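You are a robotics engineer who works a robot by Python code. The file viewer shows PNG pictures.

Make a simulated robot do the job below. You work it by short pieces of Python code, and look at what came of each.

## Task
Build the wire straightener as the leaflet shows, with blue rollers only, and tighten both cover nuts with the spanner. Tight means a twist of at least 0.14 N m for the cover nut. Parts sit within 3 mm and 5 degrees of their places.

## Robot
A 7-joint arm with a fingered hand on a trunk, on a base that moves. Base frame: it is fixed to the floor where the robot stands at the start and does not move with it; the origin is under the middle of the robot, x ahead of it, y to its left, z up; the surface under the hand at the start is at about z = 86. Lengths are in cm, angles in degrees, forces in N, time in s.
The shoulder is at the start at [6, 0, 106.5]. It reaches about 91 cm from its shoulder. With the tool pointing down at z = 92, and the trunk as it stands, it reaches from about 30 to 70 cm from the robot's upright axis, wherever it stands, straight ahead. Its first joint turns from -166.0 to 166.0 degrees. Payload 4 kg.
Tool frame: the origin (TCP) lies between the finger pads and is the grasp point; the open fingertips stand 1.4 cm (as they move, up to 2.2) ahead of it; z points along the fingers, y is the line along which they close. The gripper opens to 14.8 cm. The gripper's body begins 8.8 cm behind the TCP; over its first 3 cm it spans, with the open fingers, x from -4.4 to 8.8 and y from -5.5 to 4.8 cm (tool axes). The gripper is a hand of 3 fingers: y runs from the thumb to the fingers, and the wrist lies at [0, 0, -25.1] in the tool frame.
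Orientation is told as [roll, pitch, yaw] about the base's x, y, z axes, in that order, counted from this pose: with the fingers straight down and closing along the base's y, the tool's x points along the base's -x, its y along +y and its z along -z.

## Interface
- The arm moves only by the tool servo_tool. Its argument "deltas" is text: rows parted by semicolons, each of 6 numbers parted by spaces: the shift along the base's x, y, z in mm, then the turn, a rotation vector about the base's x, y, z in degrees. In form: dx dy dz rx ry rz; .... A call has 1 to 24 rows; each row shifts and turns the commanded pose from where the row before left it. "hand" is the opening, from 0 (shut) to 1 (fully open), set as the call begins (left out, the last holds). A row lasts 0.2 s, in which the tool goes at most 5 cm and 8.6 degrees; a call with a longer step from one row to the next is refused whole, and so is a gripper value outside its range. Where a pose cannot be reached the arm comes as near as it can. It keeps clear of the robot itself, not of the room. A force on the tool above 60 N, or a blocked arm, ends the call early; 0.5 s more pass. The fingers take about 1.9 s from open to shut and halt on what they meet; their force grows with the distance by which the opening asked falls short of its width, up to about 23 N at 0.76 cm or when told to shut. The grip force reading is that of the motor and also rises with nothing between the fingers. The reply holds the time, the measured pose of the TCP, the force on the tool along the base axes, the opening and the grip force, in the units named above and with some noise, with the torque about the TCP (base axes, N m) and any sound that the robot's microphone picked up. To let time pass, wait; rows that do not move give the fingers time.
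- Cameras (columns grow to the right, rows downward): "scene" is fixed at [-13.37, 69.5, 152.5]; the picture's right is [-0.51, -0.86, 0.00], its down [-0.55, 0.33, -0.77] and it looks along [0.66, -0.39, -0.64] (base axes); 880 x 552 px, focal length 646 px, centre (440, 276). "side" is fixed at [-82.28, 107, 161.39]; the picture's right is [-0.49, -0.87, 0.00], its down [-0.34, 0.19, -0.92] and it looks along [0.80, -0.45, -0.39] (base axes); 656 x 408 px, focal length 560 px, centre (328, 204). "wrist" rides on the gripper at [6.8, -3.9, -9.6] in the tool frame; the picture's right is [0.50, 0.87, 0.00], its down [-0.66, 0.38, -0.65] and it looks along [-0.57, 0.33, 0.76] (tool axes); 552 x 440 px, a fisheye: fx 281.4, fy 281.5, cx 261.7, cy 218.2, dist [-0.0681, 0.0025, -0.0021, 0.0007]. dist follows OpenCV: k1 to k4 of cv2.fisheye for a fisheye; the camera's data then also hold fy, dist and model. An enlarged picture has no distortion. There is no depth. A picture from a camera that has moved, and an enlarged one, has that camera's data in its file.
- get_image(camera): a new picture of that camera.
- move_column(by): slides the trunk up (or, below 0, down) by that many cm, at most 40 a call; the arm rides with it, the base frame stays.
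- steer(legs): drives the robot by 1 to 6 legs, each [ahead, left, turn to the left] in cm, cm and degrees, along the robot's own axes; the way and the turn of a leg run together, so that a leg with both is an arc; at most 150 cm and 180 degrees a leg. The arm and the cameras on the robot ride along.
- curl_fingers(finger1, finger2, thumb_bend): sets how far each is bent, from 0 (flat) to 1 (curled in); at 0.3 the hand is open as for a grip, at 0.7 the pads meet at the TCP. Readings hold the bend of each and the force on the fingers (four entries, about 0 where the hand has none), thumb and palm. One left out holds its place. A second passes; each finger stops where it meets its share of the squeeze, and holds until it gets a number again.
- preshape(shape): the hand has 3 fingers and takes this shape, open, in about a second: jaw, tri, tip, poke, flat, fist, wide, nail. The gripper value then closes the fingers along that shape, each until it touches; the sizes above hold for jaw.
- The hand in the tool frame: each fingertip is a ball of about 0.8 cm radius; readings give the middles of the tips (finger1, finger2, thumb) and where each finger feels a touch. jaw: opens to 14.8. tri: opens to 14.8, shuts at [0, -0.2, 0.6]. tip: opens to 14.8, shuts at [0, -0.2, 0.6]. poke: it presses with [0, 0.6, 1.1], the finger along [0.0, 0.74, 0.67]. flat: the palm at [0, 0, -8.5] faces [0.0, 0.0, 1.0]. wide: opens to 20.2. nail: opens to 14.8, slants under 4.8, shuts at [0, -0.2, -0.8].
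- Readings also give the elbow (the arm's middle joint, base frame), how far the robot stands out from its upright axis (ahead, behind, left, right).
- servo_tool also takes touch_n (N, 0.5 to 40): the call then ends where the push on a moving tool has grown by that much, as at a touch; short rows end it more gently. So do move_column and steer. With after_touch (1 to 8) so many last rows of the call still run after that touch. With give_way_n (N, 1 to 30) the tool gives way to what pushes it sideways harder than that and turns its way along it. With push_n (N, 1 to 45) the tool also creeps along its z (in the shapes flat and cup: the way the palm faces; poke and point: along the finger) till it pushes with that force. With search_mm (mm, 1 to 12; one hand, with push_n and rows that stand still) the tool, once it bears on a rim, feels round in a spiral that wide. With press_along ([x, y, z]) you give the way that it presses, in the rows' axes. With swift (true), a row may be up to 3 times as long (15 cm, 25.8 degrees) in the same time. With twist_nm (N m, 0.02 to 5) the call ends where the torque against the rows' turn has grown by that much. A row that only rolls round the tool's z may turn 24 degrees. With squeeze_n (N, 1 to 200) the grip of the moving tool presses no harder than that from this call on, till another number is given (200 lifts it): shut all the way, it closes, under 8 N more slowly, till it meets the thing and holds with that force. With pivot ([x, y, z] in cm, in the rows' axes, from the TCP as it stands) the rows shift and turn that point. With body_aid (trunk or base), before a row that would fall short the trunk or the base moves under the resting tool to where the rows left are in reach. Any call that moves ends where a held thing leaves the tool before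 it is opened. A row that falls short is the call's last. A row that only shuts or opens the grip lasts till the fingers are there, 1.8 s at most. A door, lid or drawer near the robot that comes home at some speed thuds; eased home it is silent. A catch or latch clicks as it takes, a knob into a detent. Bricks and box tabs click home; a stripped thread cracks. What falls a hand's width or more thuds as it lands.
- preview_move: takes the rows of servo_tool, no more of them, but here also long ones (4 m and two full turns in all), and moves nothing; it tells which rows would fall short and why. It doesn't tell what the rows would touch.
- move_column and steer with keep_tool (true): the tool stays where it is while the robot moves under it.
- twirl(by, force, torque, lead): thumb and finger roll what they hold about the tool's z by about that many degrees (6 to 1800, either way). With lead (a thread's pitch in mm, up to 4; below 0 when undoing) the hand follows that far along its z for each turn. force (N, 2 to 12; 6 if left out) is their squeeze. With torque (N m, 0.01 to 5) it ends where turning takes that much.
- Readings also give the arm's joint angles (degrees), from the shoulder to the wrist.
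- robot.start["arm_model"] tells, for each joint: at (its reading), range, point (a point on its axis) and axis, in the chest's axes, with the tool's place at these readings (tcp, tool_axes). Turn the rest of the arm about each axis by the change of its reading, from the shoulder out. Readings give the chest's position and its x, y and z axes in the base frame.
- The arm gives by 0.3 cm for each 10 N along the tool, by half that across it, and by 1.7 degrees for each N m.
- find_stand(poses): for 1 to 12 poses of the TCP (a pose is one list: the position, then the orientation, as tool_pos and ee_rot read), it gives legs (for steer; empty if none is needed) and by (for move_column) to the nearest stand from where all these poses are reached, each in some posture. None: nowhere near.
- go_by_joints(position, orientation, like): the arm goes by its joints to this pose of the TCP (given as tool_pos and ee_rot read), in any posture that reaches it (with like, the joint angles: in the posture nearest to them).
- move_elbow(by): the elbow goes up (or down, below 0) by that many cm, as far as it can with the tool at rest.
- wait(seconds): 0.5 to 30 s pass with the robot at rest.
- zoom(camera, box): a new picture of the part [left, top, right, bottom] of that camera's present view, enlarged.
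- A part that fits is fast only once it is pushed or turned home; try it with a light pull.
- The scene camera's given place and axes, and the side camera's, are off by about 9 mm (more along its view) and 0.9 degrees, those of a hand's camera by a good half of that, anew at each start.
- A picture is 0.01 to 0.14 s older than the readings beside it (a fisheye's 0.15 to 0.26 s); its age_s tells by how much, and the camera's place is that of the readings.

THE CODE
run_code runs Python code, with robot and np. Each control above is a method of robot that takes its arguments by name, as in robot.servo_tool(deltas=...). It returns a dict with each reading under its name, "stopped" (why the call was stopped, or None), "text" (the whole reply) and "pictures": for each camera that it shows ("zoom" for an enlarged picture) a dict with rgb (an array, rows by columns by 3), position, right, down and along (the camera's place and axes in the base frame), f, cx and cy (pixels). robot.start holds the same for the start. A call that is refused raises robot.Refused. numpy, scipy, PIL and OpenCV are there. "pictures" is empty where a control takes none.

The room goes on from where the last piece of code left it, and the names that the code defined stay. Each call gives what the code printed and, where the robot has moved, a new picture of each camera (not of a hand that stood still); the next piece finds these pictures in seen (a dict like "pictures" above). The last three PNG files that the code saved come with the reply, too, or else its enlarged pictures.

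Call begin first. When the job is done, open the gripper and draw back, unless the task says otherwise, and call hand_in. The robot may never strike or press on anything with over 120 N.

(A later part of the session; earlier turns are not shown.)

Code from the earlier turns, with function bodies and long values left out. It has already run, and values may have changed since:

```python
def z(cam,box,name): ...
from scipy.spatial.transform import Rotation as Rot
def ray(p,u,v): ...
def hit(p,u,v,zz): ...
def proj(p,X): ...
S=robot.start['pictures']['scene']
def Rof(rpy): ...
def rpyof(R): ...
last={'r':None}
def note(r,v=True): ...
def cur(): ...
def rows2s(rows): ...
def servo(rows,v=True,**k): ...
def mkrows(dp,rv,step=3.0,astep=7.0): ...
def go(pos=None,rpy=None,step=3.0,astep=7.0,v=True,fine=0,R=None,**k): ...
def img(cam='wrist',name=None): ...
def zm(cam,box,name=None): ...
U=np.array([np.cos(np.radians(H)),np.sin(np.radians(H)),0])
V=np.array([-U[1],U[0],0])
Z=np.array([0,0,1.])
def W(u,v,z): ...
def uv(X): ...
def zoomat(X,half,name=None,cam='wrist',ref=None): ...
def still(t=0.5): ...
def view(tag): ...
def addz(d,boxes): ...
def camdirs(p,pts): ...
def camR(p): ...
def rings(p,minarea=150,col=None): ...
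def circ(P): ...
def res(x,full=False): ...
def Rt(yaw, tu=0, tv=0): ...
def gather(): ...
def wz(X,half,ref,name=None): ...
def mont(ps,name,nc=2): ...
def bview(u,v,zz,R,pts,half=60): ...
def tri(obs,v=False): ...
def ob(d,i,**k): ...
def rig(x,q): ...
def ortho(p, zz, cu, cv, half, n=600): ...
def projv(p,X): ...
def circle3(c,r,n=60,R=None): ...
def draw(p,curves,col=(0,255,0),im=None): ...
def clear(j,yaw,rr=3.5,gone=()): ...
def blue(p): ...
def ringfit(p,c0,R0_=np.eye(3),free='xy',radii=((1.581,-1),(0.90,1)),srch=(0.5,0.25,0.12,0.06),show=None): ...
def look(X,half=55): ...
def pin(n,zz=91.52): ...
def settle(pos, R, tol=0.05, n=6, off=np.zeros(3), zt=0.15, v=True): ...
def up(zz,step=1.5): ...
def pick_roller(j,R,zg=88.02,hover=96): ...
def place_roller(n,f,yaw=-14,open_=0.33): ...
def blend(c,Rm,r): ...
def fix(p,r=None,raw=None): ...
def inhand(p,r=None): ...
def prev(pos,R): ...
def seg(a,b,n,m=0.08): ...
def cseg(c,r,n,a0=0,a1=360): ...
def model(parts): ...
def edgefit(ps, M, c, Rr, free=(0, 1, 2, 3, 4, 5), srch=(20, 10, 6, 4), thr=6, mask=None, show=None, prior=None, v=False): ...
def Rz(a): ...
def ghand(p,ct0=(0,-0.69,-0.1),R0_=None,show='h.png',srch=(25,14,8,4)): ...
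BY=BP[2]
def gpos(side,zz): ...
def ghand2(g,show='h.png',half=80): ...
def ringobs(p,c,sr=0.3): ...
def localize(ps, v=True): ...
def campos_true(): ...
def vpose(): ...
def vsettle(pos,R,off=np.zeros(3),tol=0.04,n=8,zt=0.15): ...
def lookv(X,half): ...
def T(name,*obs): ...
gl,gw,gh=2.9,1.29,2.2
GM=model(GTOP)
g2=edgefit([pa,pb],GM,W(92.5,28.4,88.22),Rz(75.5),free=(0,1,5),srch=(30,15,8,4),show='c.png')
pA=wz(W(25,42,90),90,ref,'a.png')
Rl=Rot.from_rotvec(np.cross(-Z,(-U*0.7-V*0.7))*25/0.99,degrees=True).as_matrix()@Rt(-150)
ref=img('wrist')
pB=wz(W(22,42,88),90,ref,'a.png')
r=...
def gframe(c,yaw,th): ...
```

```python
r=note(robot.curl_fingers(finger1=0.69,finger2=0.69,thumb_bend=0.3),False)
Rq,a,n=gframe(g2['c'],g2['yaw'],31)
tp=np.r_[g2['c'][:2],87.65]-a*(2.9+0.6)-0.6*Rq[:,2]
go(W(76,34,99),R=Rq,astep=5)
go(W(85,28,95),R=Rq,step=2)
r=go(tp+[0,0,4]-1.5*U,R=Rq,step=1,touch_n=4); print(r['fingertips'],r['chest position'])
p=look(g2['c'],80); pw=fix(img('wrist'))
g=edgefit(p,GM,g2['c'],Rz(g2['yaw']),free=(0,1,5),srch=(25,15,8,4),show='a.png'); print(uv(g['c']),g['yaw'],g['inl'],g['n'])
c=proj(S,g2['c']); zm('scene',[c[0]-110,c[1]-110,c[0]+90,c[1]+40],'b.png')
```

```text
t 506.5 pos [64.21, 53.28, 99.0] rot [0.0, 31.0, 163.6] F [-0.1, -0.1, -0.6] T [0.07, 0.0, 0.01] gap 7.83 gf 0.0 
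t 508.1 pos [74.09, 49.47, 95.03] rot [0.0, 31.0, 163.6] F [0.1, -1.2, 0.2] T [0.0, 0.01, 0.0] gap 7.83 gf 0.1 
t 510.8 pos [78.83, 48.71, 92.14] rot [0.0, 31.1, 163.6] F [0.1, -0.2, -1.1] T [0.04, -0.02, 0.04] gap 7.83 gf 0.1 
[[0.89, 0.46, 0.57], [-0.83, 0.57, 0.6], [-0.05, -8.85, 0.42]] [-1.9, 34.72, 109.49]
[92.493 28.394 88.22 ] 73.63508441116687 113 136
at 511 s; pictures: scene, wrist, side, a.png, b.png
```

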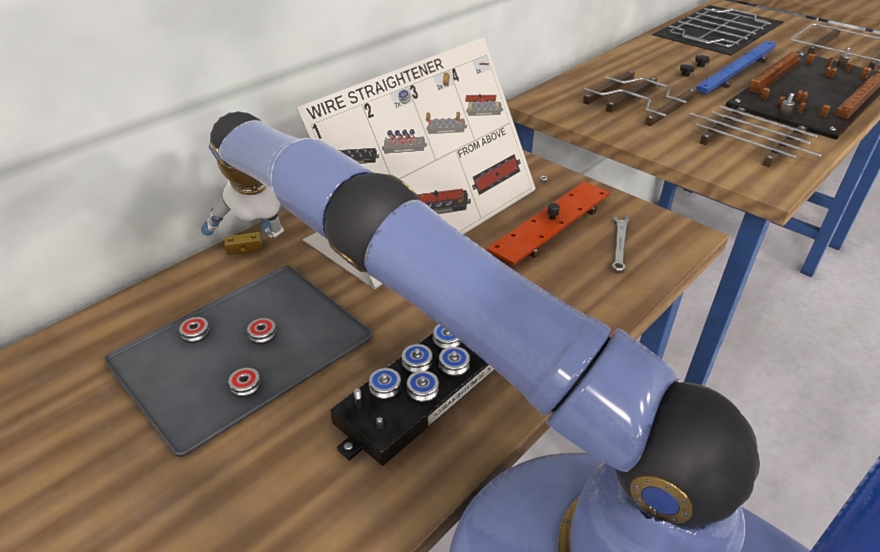

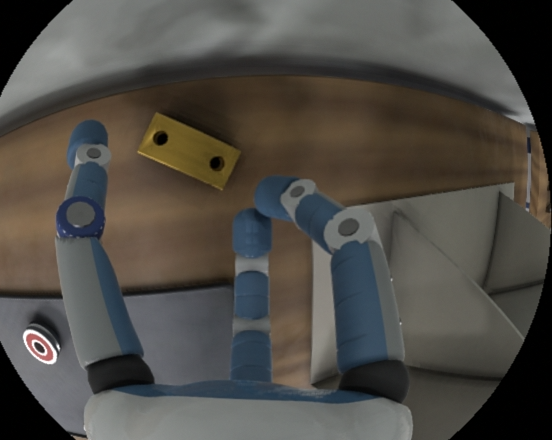

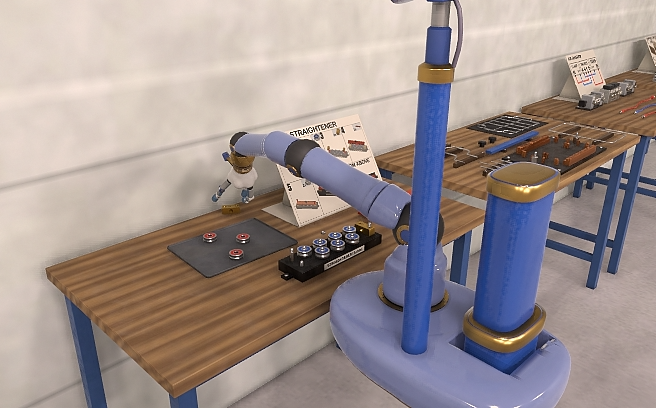

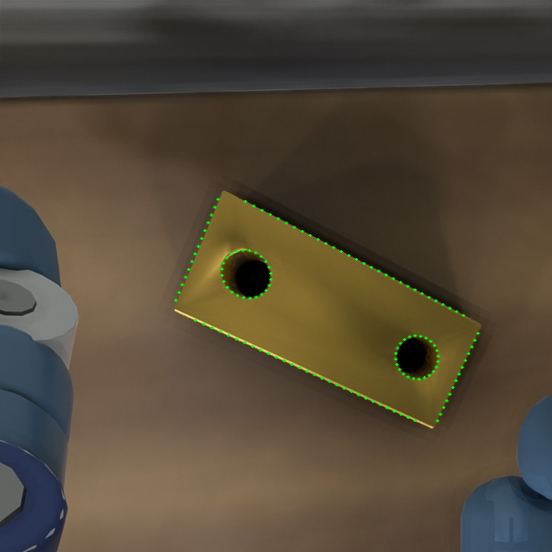

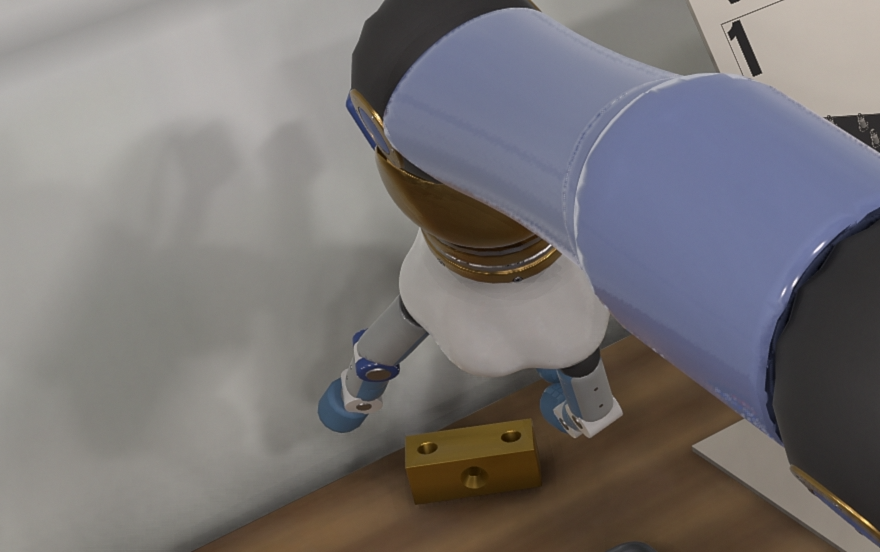

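```python
g2=g; Rq,a,n=gframe(g2['c'],g2['yaw'],31)
tp=np.r_[g2['c'][:2],87.65]-a*(2.9+0.75)-0.6*Rq[:,2]
r=note(robot.curl_fingers(thumb_bend=0.35),False); r=still(0.6); print(r['fingertips'])
go(tp+[0,0,3],R=Rq,step=0.8,touch_n=4)
settle(tp+[0,0,2.5],Rq,tol=0.1,n=3)
r=servo(mkrows([0,0,-2.5],[0,0,0],0.2),touch_n=2.5); print(r['finger forces'],r['fingertips'],uv(cur()[0]-tp))
p=look(g2['c'],90); pos,Rc=p['ptool'],p['Rtool']
g=edgefit(p,GM,g2['c'],Rz(g2['yaw']),free=(0,1,5),srch=(25,15,8,4),show='a.png'); print(uv(g['c']),g['yaw'],g['inl'],g['n'])
for t in last['r']['fingertips']: print(g['R'].T@(pos+Rc@np.array(t)-g['c']))
c=proj(S,g2['c']); zm('scene',[c[0]-60,c[1]-50,c[0]+60,c[1]+30],'b.png')
```

```text
[[0.89, 0.46, 0.57], [-0.83, 0.57, 0.6], [0.02, -7.65, 0.6]]
t 514.1 pos [80.29, 48.51, 91.1] rot [0.0, 31.1, 163.0] F [0.0, 0.0, -0.4] T [0.04, 0.01, -0.05] gap 6.76 gf 0.1 
settled err [-0.024 -0.066  0.054] rot [0.1, 31.0, 163.6] n 1
t 517.9 pos [80.22, 48.85, 88.09] rot [0.1, 31.0, 163.6] F [-0.9, -0.5, 0.2] T [0.01, 0.0, 0.0] gap 6.76 gf 0.1 
[0.0, 0.0, 0.0, 0.0, 0.1, 0.1] [[0.89, 0.46, 0.57], [-0.83, 0.57, 0.6], [0.02, -7.65, 0.6]] [ 0.053  0.179 -0.074]
[92.55  28.332 88.22 ] 73.54510113610431 127 135
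[-3.944 -0.674 -0.141]
[-4.056  0.785 -1.053]
[ 4.165  0.056 -0.628]
at 518 s; pictures: scene, wrist, side, a.png, b.png
```

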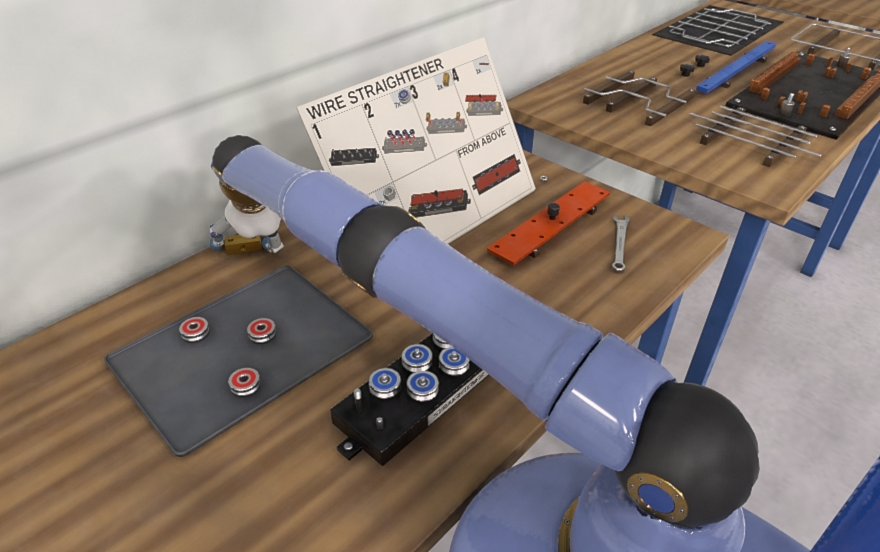

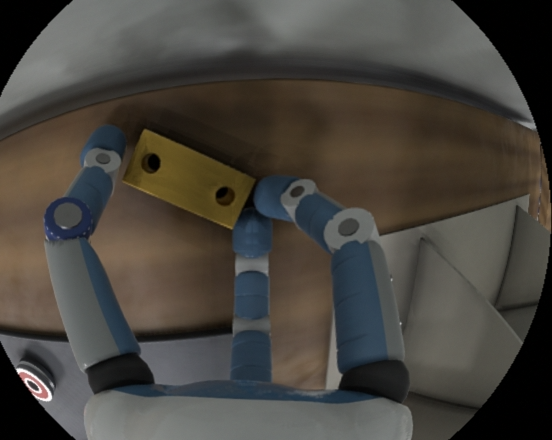

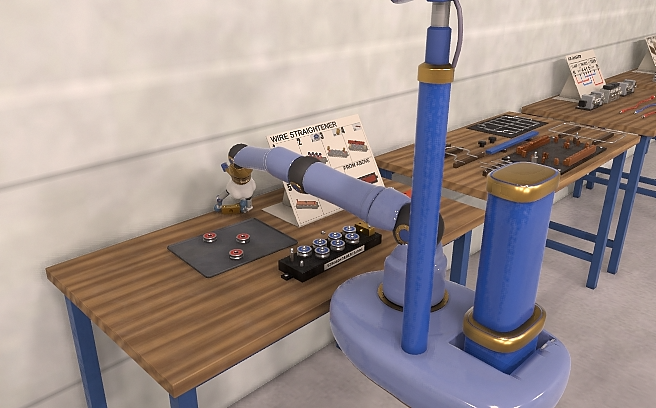

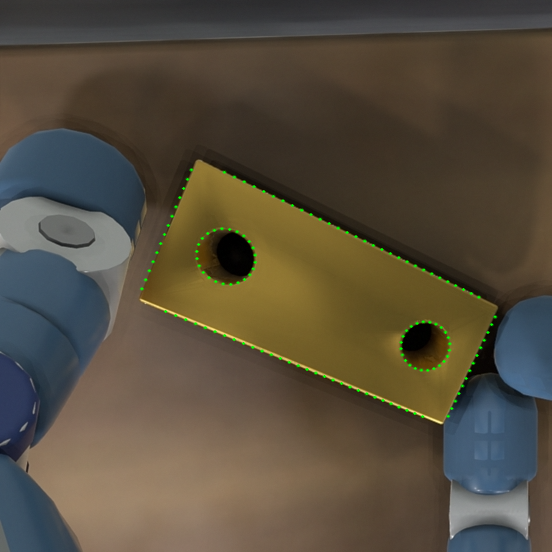

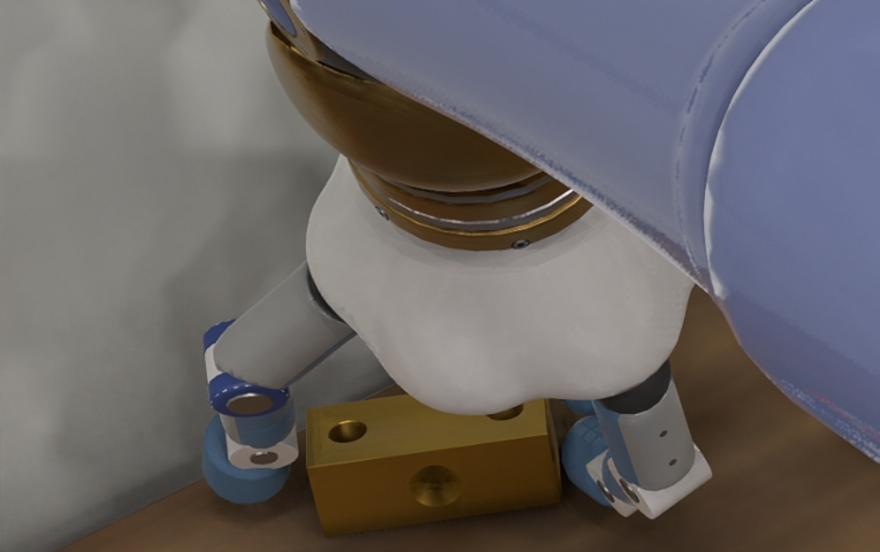

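```python
r=servo([[0.3,0.9,-0.8,0,0,0]]*2,touch_n=2); print(r['finger forces'])
r=note(robot.curl_fingers(thumb_bend=0.55)); r=still(1.0); print(r['text'])
```

```text
t 519.3 pos [80.3, 49.03, 87.94] rot [0.1, 31.0, 163.6] F [-0.6, 0.3, -0.6] T [0.01, -0.04, 0.0] gap 6.76 gf 0.1 
[0.0, 0.0, 0.0, 0.0, 0.1, 0.0]
t 520.4 pos [80.14, 49.04, 88.06] rot [0.1, 31.1, 163.8] F [-0.03, 0.78, 0.88] T [-0.05, -0.04, 0.01] gap 5.34 gf 13.9 
t: 521.4
tool_pos: [80.13, 49.02, 88.05]
ee_rot: [0.3, 31.0, 163.7]
force: [-0.1, 1.7, 1.6]
mean force: [0.53, 1.52, 1.8]
ft_torque: [-0.04, 0.0, -0.01]
finger_gap: 5.33
gripper_force: 14.4
shape: fingers
bend: [0.67, 0.68, 0.49]
finger forces: [7.1, 6.9, 0.1, 0.0, 15.5, 0.0]
fingertips: [[0.85, 0.92, 0.72], [-0.71, 0.85, 0.67], [0.03, -5.91, 0.96]]
touch: [[0.85, 0.31, 0.71], [-0.79, 0.27, 0.66], [0.0, -5.59, 0.22]]
joint angles: [-6.4, 79.4, -34.1, 25.7, 18.7, 51.4, 120.2]
elbow: [35.65, 46.92, 112.75]
trunk travel left (down, up): [-52.9, 6.1]
robot x, y, heading: [-1.87, 34.63, 15.1]
stands out: [87.8, 33.5, 33.9, 32.6]
chest position: [-1.9, 34.73, 109.49]
chest axes: [[0.9659, 0.2587, -0.0001], [-0.2587, 0.9659, -0.0002], [0.0, 0.0002, 1.0]]
at 521 s; pictures: scene, wrist, side
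```

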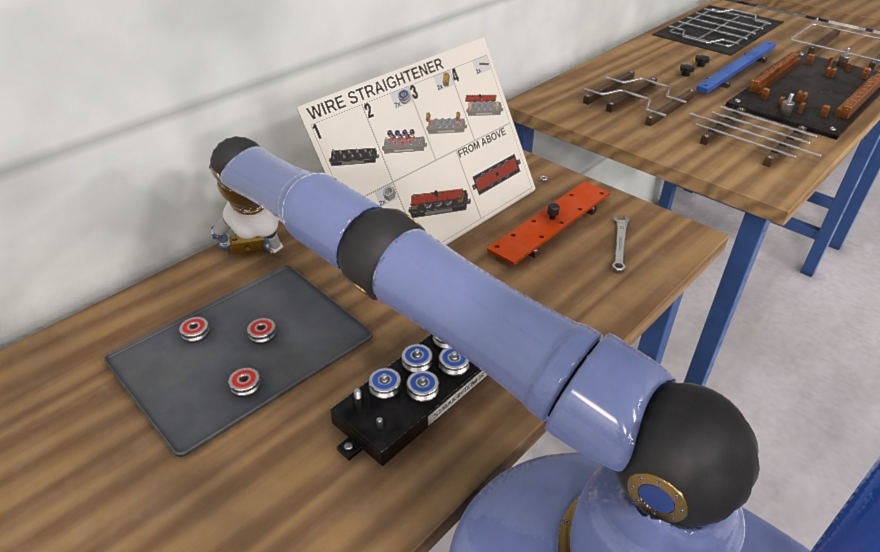

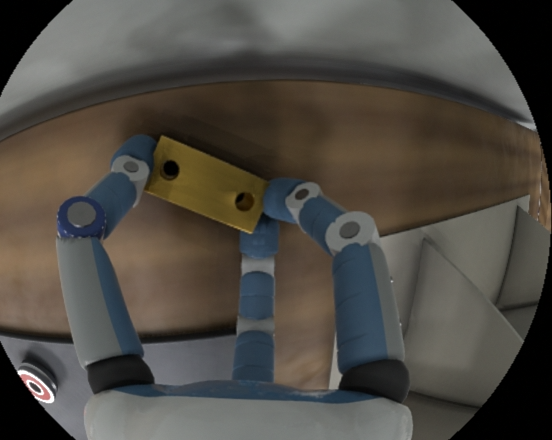

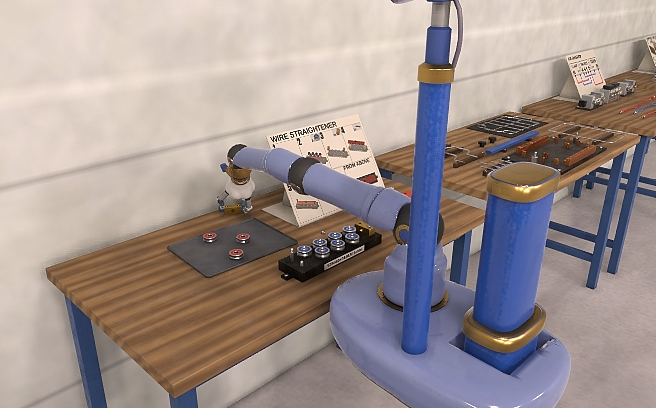

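```python
r=servo([[-0.5,0,1.7,0,0,0]]*3+[[0]*6]*2)
def gfit(c,R,half=90,srch=(25,15,8,4)):
    p=look(c,half); g=edgefit(p,GM,c,R,free=(0,1,5),srch=srch); g=edgefit(p,GM,g['c'],g['R'],srch=(8,6,4,3),show='a.png')
    g['ct']=p['Rtool'].T@(g['c']-p['ptool']); g['Rt']=p['Rtool'].T@g['R']
    print(uv(g['c']),'yaw',g['yaw'],'n',g['R'][:,2],g['inl'],g['n'],'ct',g['ct']); return g
g=gfit(g['c']-0.8*a+[0,0,0.5],g['R']); print(last['r']['finger forces'],last['r']['mean force'],last['r']['fingertips'])
r=servo([[-2,0,3,0,0,0]]*4+[[0]*6]*2); still(1)
pos,Rc=cur(); g=gfit(pos+Rc@g['ct'],Rc@g['Rt'],srch=(12,8,4)); print(last['r']['finger forces'],last['r']['mean force'],last['r']['fingertips'])
c=proj(S,g2['c']); zm('scene',[c[0]-60,c[1]-50,c[0]+60,c[1]+30],'b.png')
```

```text
t 522.6 pos [80.05, 48.94, 88.49] rot [0.3, 31.0, 163.6] F [0.03, -0.05, -2.14] T [-0.09, 0.03, -0.01] gap 5.34 gf 15.0 
[91.962 27.678 88.643] yaw 74.62570371106331 n [ 0.013 -0.035  0.999] 113 119 ct [ 0.489 -2.524  0.11 ]
[7.5, 6.8, 0.0, 0.0, 14.2, 0.0] [0.0, 0.19, -2.35] [[0.85, 0.92, 0.72], [-0.71, 0.85, 0.67], [0.03, -5.91, 0.96]]
t 524.3 pos [79.23, 49.08, 89.81] rot [0.3, 31.0, 163.7] F [-0.27, -0.19, -2.54] T [-0.05, 0.05, -0.04] gap 5.34 gf 14.2 
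[91.19  28.002 89.939] yaw 74.6254290588239 n [ 0.017 -0.034  0.999] 116 122 ct [ 0.473 -2.518  0.131]
[7.5, 6.7, 0.0, 0.0, 14.2, 0.0] [0.26, -0.28, -2.62] [[0.85, 0.92, 0.72], [-0.71, 0.85, 0.67], [0.03, -5.91, 0.96]]
at 526 s; pictures: scene, wrist, side, a.png, b.png
```

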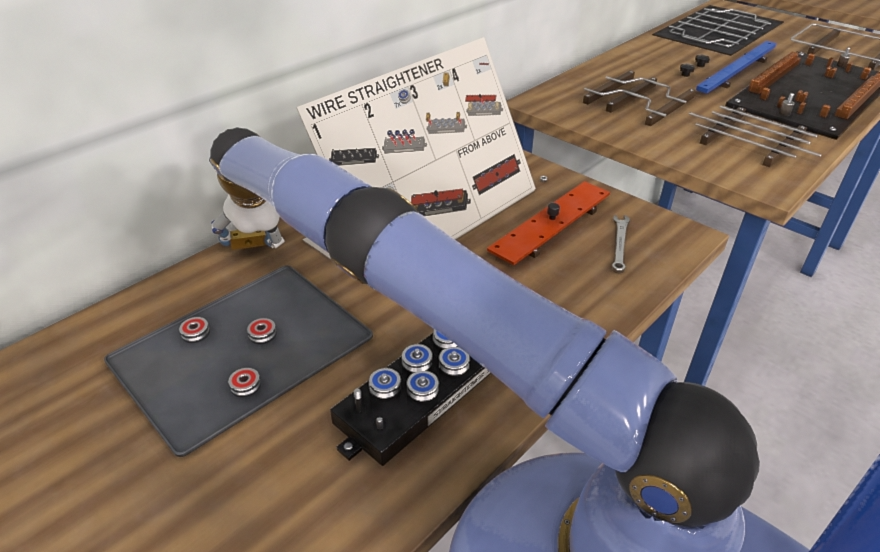

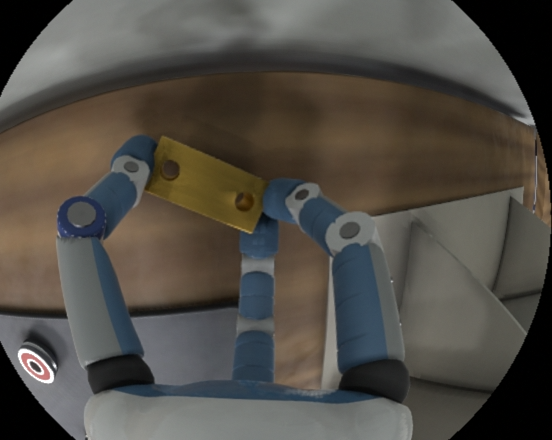

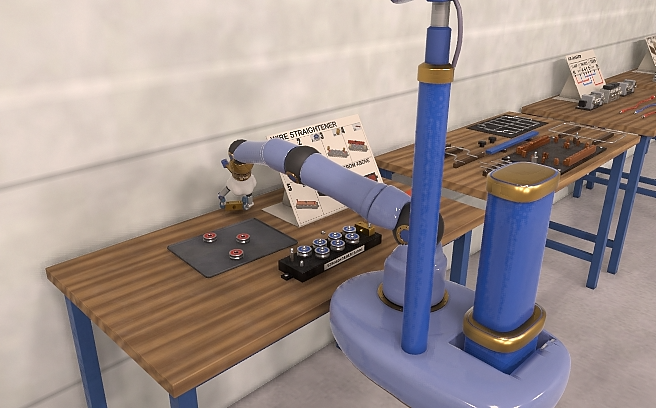

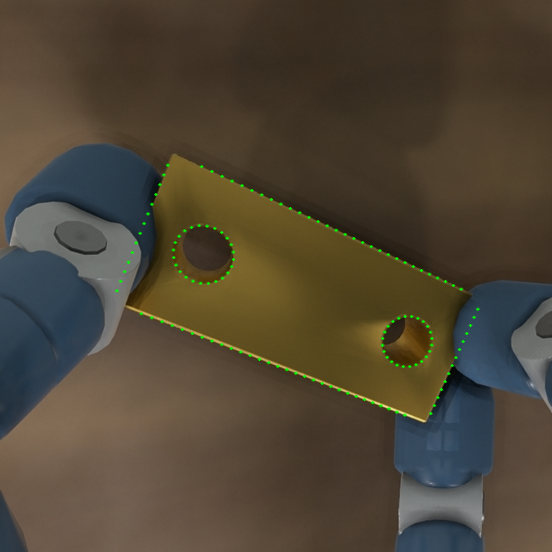

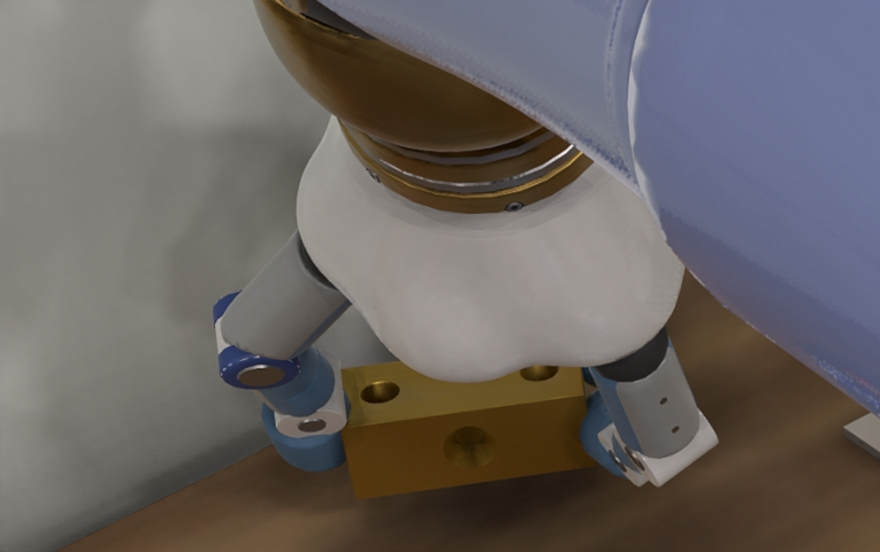

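```python
Rq=Rz(g['yaw'])@g['Rt'].T; off=g['ct']+g['Rt']@[0,0,-gh]
def carry(X,R,off,step=1.5,**k): return go(np.asarray(X)-R@off,R=R,step=step,**k)
carry(W(84,31,90),Rq,off,step=1.2)
carry(W(70,50,90),Rq,off)
carry(W(53,62,89.5),Rq,off)
pos,Rc=cur(); g=gfit(pos+Rc@g['ct'],Rc@g['Rt'],srch=(12,8,4)); print(last['r']['finger forces'],last['r']['mean force'])
Rq=Rz(g['yaw'])@g['Rt'].T; off=g['ct']+g['Rt']@[0,0,-gh]
carry(W(53,62,86.7),Rq,off,step=0.7)
r=servo([[0,0,-1,0,0,0]]*12,touch_n=3); r=still(0.6); pos,Rc=cur(); print(uv(pos+Rc@off),r['mean force'],r['finger forces'])
```

```text
t 527.7 pos [71.6, 49.96, 91.95] rot [1.7, 32.3, 164.6] F [0.0, -0.2, -2.5] T [-0.05, 0.01, -0.01] gap 5.33 gf 14.0 
t 531.3 pos [52.75, 64.68, 92.02] rot [2.2, 32.3, 164.5] F [-1.2, 0.1, -2.0] T [-0.04, 0.08, 0.01] gap 5.33 gf 14.2 
t 534.4 pos [33.3, 71.67, 91.87] rot [2.3, 32.4, 164.5] F [0.6, 1.1, -1.6] T [-0.03, 0.03, 0.0] gap 5.32 gf 14.1 
[52.984 62.062 91.85 ] yaw 74.51583450376668 n [ 0.014 -0.008  1.   ] 115 120 ct [ 0.466 -2.528  0.158]
[7.4, 6.4, 0.0, 0.0, 13.9, 0.1] [-0.22, -0.31, -2.63]
t 536.2 pos [33.19, 71.45, 88.68] rot [2.5, 33.4, 165.1] F [0.4, 0.4, -2.1] T [-0.08, 0.03, -0.01] gap 5.32 gf 14.1 
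t 538.6 pos [33.3, 71.75, 88.1] rot [2.3, 33.3, 165.0] F [0.6, -0.1, -0.9] T [0.03, 0.01, -0.04] gap 5.32 gf 14.1 STOP:stopped in row 9: the force on the tool changed by as much as was asked; the commanded pose now lies on the row's line, as far along as the tool got
[53.008 62.149 85.939] [0.41, -0.86, -0.91] [7.6, 6.9, 0.0, 0.0, 14.0, 0.0]
at 539 s; pictures: scene, wrist, side, a.png
```

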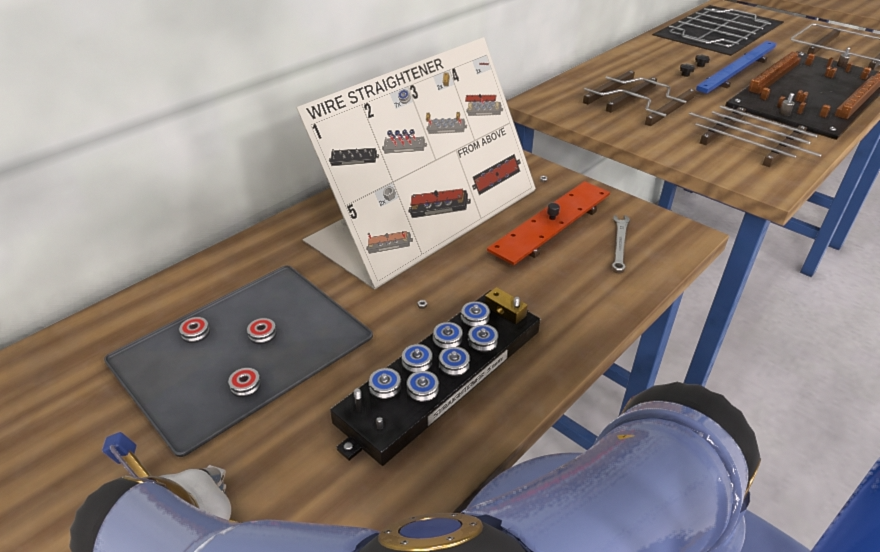

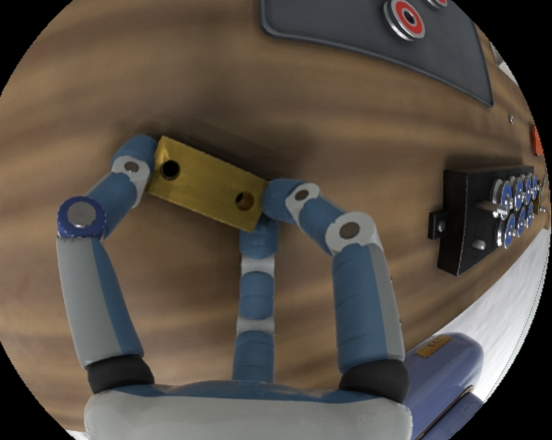

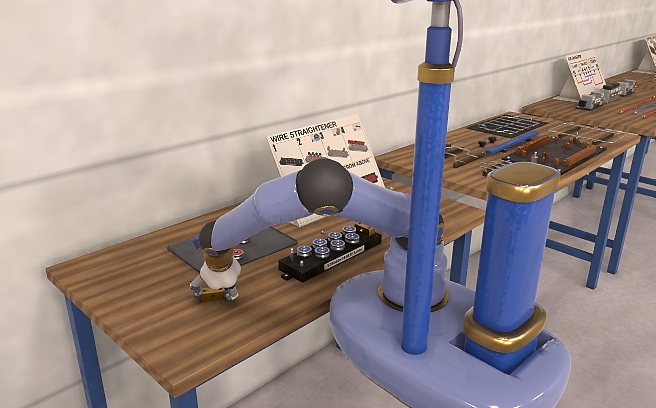

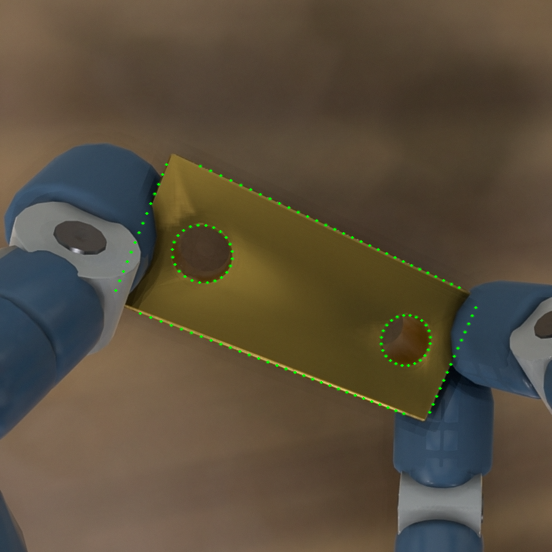

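```python
r=note(robot.curl_fingers(thumb_bend=0.33)); r=still(0.6); print(r['fingertips'],r['elbow'],r['joint angles'])
gc=(pos+Rc@g['ct']); gc[2]=88.22; a=Rz(g['yaw'])@[1,0,0]
servo([list(-a*2)+[0,0,0]]*2+[[0,0,5,0,0,0]]*4+[[0,0,15,0,0,0]]*4)
r=note(robot.preshape(shape='tri'),False)
go(W(53,62,99),R=Rt(-180),hand=0.4,astep=5)
r=note(robot.move_elbow(by=20)); print(r['elbow'],r['joint angles'])
yaw=g['yaw']
go(W(53,62,99),R=Rt(-90),v=False); go(W(53,62,99),R=Rt(0),v=False)
Rg=Rt(yaw); go(gc+Rg@[0,0.8,0]+[0,0,6],R=Rg); go(gc+Rg@[0,0.8,0]+[0,0,2.6],R=Rg,step=1.5); print(last['r']['elbow'],last['r']['joint angles'])
p=look(gc,70); g=edgefit(p,GM,gc,Rz(yaw),free=(0,1,5),show='a.png',srch=(30,15,8,4)); print(g['c']-gc,g['yaw'],g['n'],g['inl'],g['med'])
```

```text
t 540.4 pos [33.37, 71.7, 88.16] rot [2.3, 33.3, 165.0] F [-0.27, -0.06, -0.59] T [0.03, 0.01, -0.03] gap 6.78 gf 0.0 
[[0.77, -0.03, 0.46], [-0.79, 0.0, 0.56], [0.06, -8.19, 0.48]] [-4.33, 64.35, 126.82] [-97.6, 55.9, -60.2, 111.8, 23.6, 32.7, 154.4]
t 543.4 pos [33.29, 71.16, 96.14] rot [2.3, 33.3, 165.1] F [0.1, 0.3, -0.9] T [0.01, -0.02, 0.03] gap 6.73 gf 0.0 
t 546.7 pos [34.35, 73.97, 99.06] rot [0.4, 0.0, 179.9] F [0.1, -1.0, 0.2] T [0.02, -0.02, 0.02] gap 5.72 gf 0.0 
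t 547.5 pos [34.32, 73.92, 98.92] rot [0.4, 0.0, 179.9] F [0.5, -0.1, 0.8] T [-0.01, -0.01, 0.03] gap 6.0 gf 0.0 
[11.65, 54.42, 136.76] [-57.5, 30.3, -29.2, 93.5, 16.0, 60.6, 128.8]
t 556.1 pos [33.49, 74.24, 94.14] rot [0.0, 0.0, 74.6] F [-1.1, 0.0, -0.2] T [0.03, 0.01, 0.04] gap 6.0 gf 0.0 
t 557.2 pos [33.75, 74.36, 90.97] rot [0.1, -0.1, 74.6] F [-0.3, 0.4, 0.4] T [-0.01, 0.0, -0.03] gap 6.0 gf 0.0 
[22.12, 50.14, 134.38] [-18.3, 36.7, 25.0, 98.2, -19.4, 49.4, -97.8]
[-0.13   0.212  0.   ] 74.15051298843488 83 69 0.16078125717414787
at 558 s; pictures: scene, wrist, side, a.png
```

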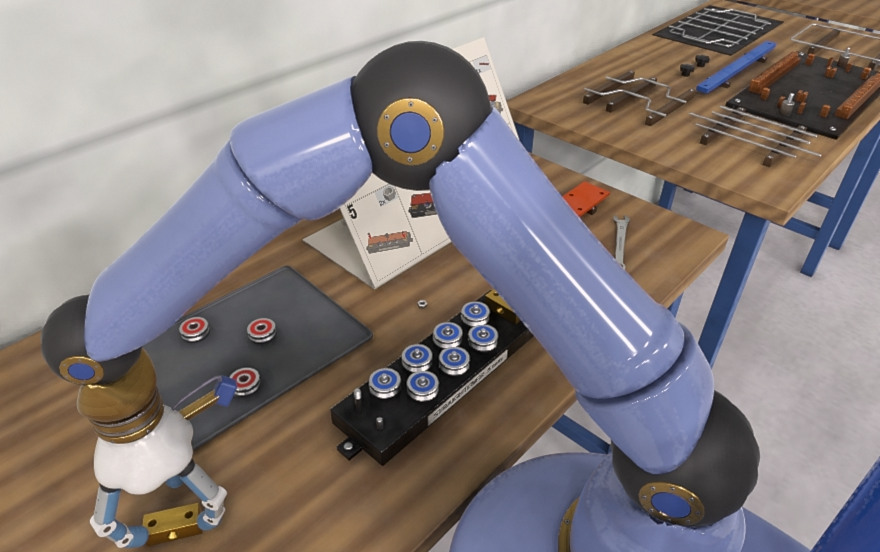

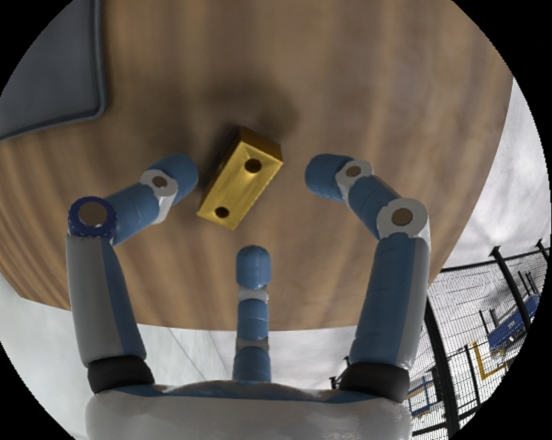

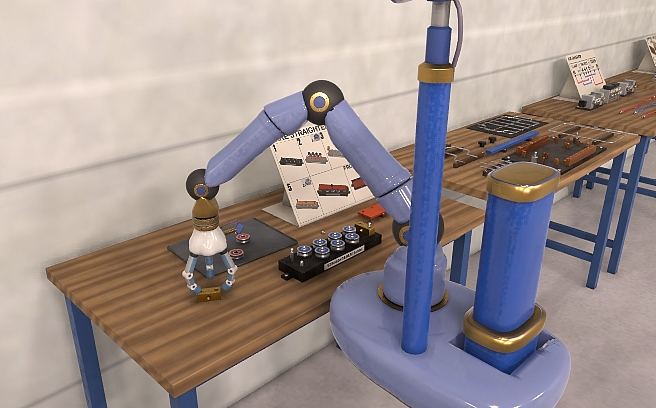

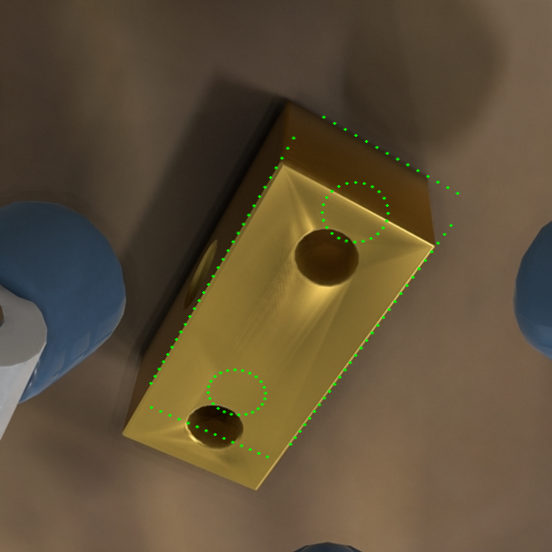

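```python
h1=hit(p,326,257,88.22); h2=hit(p,215,426,88.22)
g=edgefit(p,GM,(h1+h2)/2,Rz(yaw),free=(0,1,5),show='a.png',srch=(12,8,4)); print(uv(g['c']),g['yaw'],g['n'],g['inl'],g['med'])
assert g['inl']>110
gc=g['c'].copy(); Rg=Rt(g['yaw'])
servo([[0]*6],hand=0.36,v=False)
tp=gc+Rg@[0,0.85,0]
settle([tp[0],tp[1],90.0],Rg,tol=0.08,n=3)
r=servo(mkrows([0,0,88.1-cur()[0][2]],[0,0,0],0.25),touch_n=2.5); print(r['finger forces'])
assert cur()[0][2]<88.35
r=servo([[0]*6]*3,hand=0,squeeze_n=14,v=False); r=still(1.0); print(r['fingertips'],r['finger forces'],r['tool_pos'])
p=look(cur()[0],75); g=ghand(p,ct0=(0,-1.0,-0.1))
r=servo([[0,0,3,0,0,0]]*3+[[0,0,10,0,0,0]]*2)
g=ghand2(g); print(last['r']['mean force'])
```

```text
[53.37  63.109 88.22 ] 74.12358460325554 136 131 0.4710441925399906
settled err [-0.084 -0.021  0.08 ] rot [0.0, 0.1, 73.9] n 2
t 562.0 pos [33.81, 75.32, 88.17] rot [0.0, 0.0, 73.9] F [-0.4, -0.8, -0.1] T [0.0, -0.03, 0.01] gap 5.34 gf 0.1 
[0.1, 0.0, 0.0, 0.0, 0.0, 0.0]
[[0.81, 0.77, 0.25], [-0.78, 0.83, 0.28], [0.0, -2.8, 0.58]] [6.7, 10.0, 0.1, 0.1, 16.0, 0.0] [33.8, 75.32, 88.13]
in hand [ 0.159 -1.056 -0.132] [-2.325  0.191 -0.662] 122 111 0.41
t 566.6 pos [33.73, 75.23, 91.18] rot [0.1, 0.0, 73.9] F [-0.7, 0.7, -2.2] T [0.02, 0.02, 0.02] gap 3.04 gf 13.5 
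in hand [ 0.181 -1.134 -0.111] [-2.136 -0.988 -1.406] 160 147 0.42 | world tilt [ 0.033 -0.026  0.999] yaw 75.32
[-0.15, -0.08, -2.78]
at 567 s; pictures: scene, wrist, side, a.png, h.png
```

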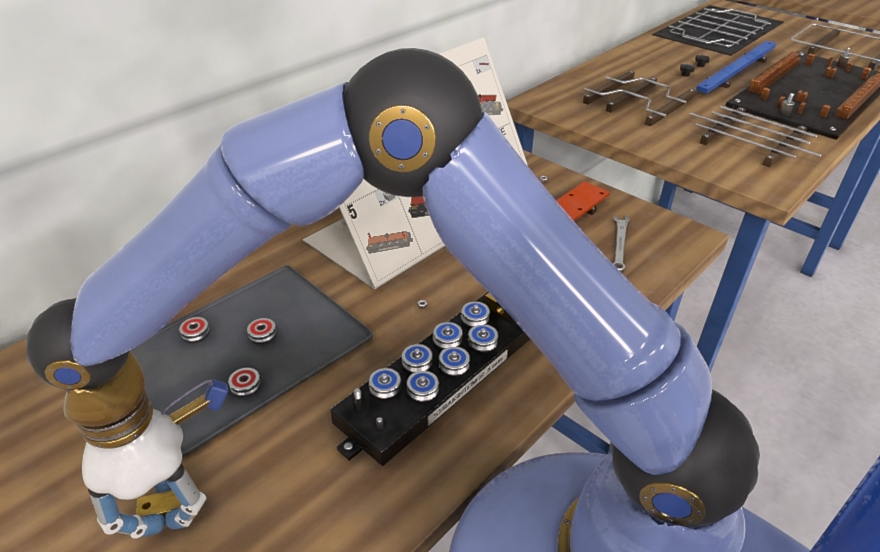

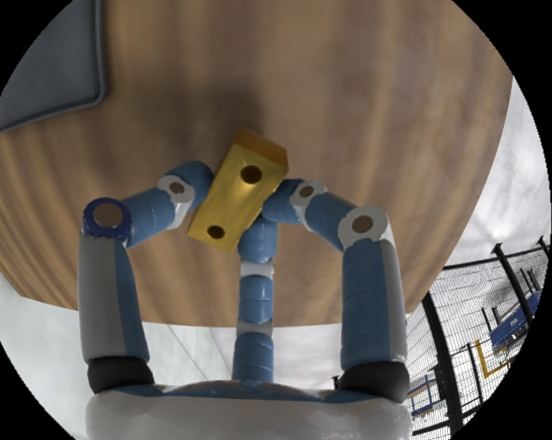

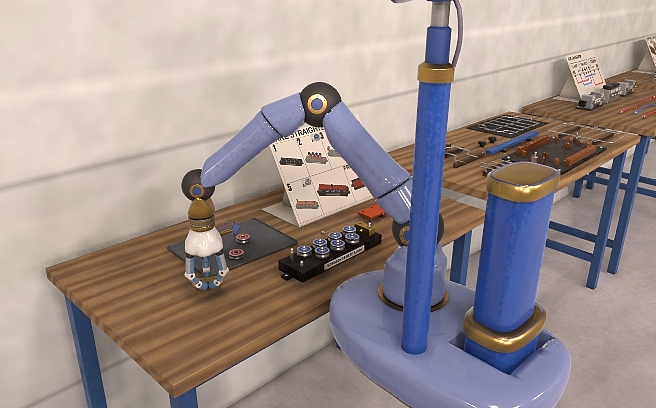

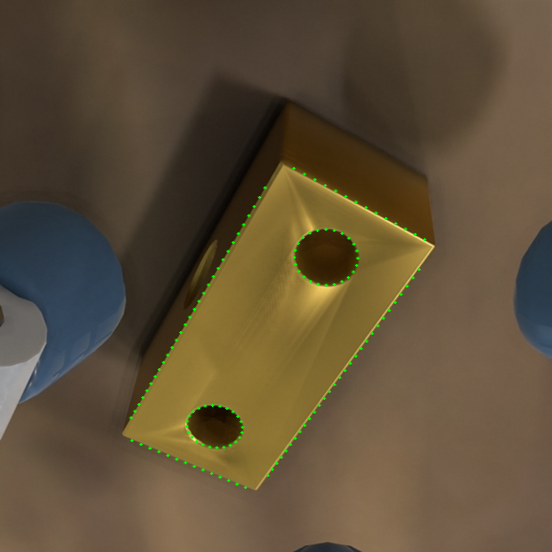

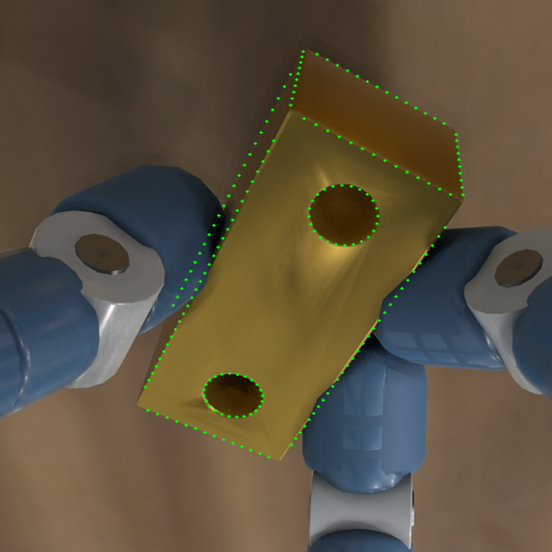

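```python
up(98)
Rq=Rz(BY)@g['Rt'].T; off=g['ct']+g['Rt']@[0,0,-gh]
carry(gpos(1,96),Rq,off,step=2.5,astep=5)
carry(gpos(1,93.6),Rq,off)
g=ghand2(g); Rq=Rz(BY)@g['Rt'].T; off=g['ct']+g['Rt']@[0,0,-gh]
localize(fix(img('wrist')))
vsettle(gpos(1,92.9),Rq,off=off)
g=ghand2(g); off=g['ct']+g['Rt']@[0,0,-gh]
for k in range(8):
    r=servo([[0,0,-1.5,0,0,0]]*4,touch_n=5 if k==0 else 7,give_way_n=1.5,v=False)
    p,Rc=vpose(); b=p+Rc@off-gpos(1,0); print('bottom off',b,last['r']['mean force'],r['stopped'])
    if r['stopped']: break
g=ghand2(g)
c=proj(S,gpos(1,91)); zm('scene',[c[0]-55,c[1]-45,c[0]+55,c[1]+30],'b.png')
```

```text
t 571.4 pos [35.27, 51.55, 97.95] rot [-2.1, 1.0, 14.7] F [-0.2, 1.1, -1.9] T [0.01, 0.01, 0.0] gap 3.05 gf 13.9 
t 572.2 pos [34.99, 51.59, 95.69] rot [-2.1, 1.0, 14.8] F [-0.2, 0.2, -2.4] T [0.05, 0.0, 0.0] gap 3.05 gf 14.1 
in hand [ 0.19  -1.137 -0.074] [-2.022 -1.57  -1.599] 162 153 0.45 | world tilt [-0.009 -0.001  1.   ] yaw 16.52
assembly seen shifted [ 0.114 -0.004 -0.    -0.005] rings 7 pts 262 med 0.012
vsettle err [0.023 0.037 0.072] rot err [ 0.033  0.001 -0.13 ] n 7
in hand [ 0.198 -1.138 -0.085] [-2.099 -1.567 -1.642] 162 155 0.45 | world tilt [ 0.    -0.001  1.   ] yaw 16.31
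bottom off [-0.012 -0.054 92.226] [0.7, -1.19, -2.88] None
bottom off [ 0.035 -0.051 91.637] [0.05, -0.38, -2.63] None
bottom off [ 0.005 -0.059 90.986] [0.42, -0.85, -2.41] None
bottom off [ 0.022 -0.061 90.456] [0.25, 0.01, -2.33] None
bottom off [-0.007 -0.044 89.843] [1.04, -1.45, -1.73] None
bottom off [ 0.003 -0.062 89.201] [1.32, -1.27, -2.07] None
bottom off [-0.025 -0.06  88.903] [-0.16, -0.93, -0.01] stopped in row 4: the force on the tool changed by as much as was asked; the commanded pose now lies on the row's line, as far along as the tool got
in hand [ 0.208 -1.042 -0.139] [-3.404 -1.799 -1.278] 161 151 0.15 | world tilt [ 0.001 -0.024  1.   ] yaw 16.07
at 594 s; pictures: scene, wrist, side, h.png, b.png
```

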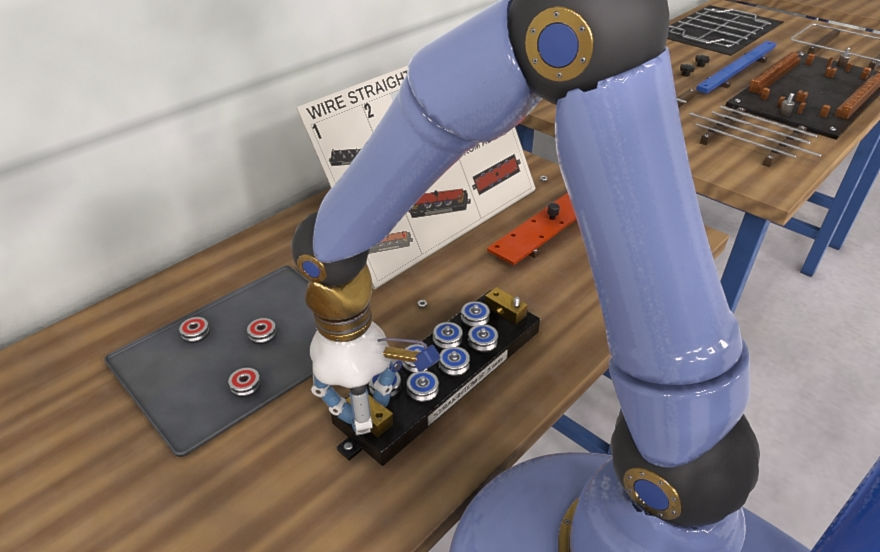

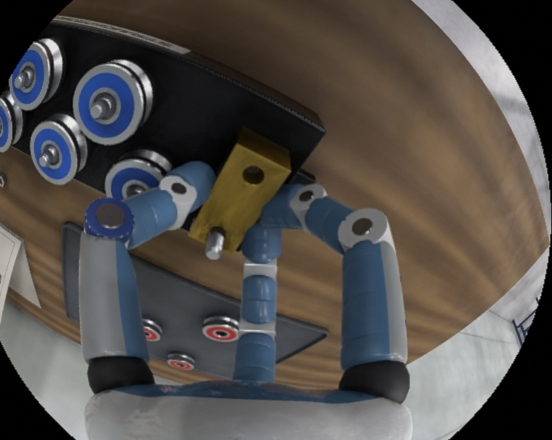

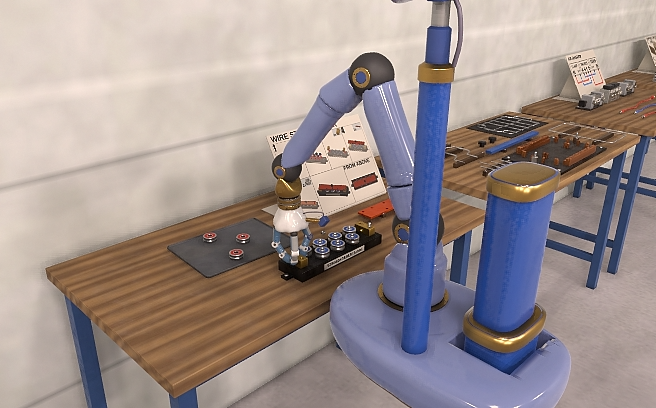

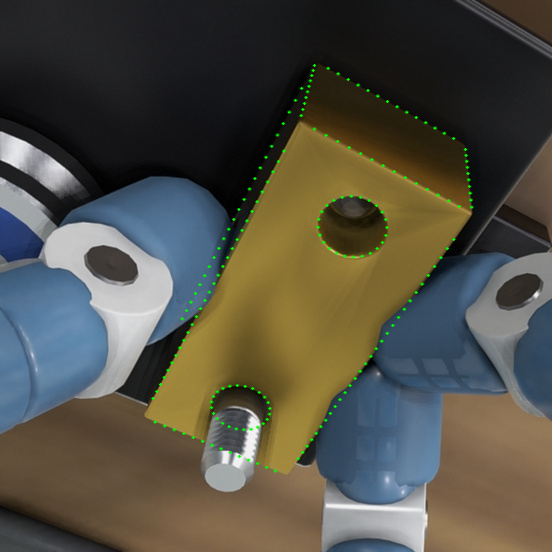

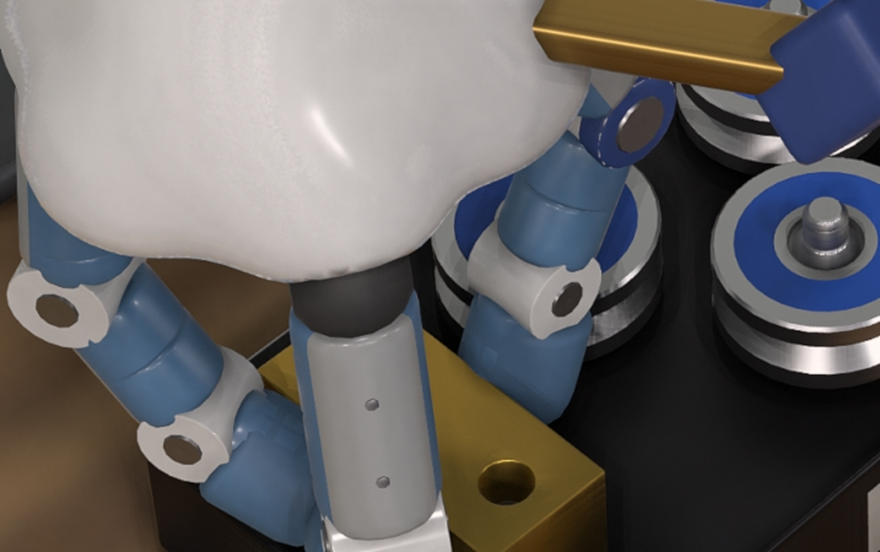

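```python
r=servo([[0]*6]*2,hand=0.32); r=still(0.5); print(r['fingertips'],r['finger forces'],r['mean force'])
r=servo([[0,0,4,0,0,0]]*4+[[0,0,8,0,0,0]]*3,touch_n=6)
up(101); go(W(47,36,102),R=Rt(-14.5),hand=0.5)
r=note(robot.steer(legs=[[-1.5,0,0],[0,-26,0]])); print(r['robot x, y, heading'],uv(r['chest position']))
c=proj(S,gpos(0,90)); zm('scene',[320,270,560,470],'b.png')
```

```text
t 595.2 pos [35.16, 51.71, 90.94] rot [-2.0, 1.5, 14.7] F [-0.41, 0.19, 0.56] T [-0.02, -0.02, -0.03] gap 4.97 gf 0.1 
[[2.71, 1.49, 0.54], [-2.66, 1.65, 0.56], [-0.1, -3.38, 0.64]] [0.0, 0.0, 0.1, 0.0, 1.2, 0.0] [-0.58, 0.76, 0.88]
t 598.0 pos [35.27, 51.65, 94.76] rot [-2.0, 1.6, 14.7] F [1.0, 0.0, 1.1] T [0.0, 0.05, -0.04] gap 4.72 gf 0.0 
t 600.8 pos [35.64, 47.37, 102.09] rot [-0.3, 0.1, -14.7] F [-0.5, 0.2, 0.0] T [-0.04, -0.01, -0.02] gap 7.33 gf 0.1 
t 603.4 pos [41.02, 22.02, 102.17] rot [-0.3, 0.0, -14.2] F [1.4, -0.1, -0.1] T [0.02, -0.01, 0.01] gap 7.33 gf 0.0 
[3.89, 9.34, 15.4] [  5.953   7.958 109.48 ]
at 603 s; pictures: scene, wrist, side, b.png
```

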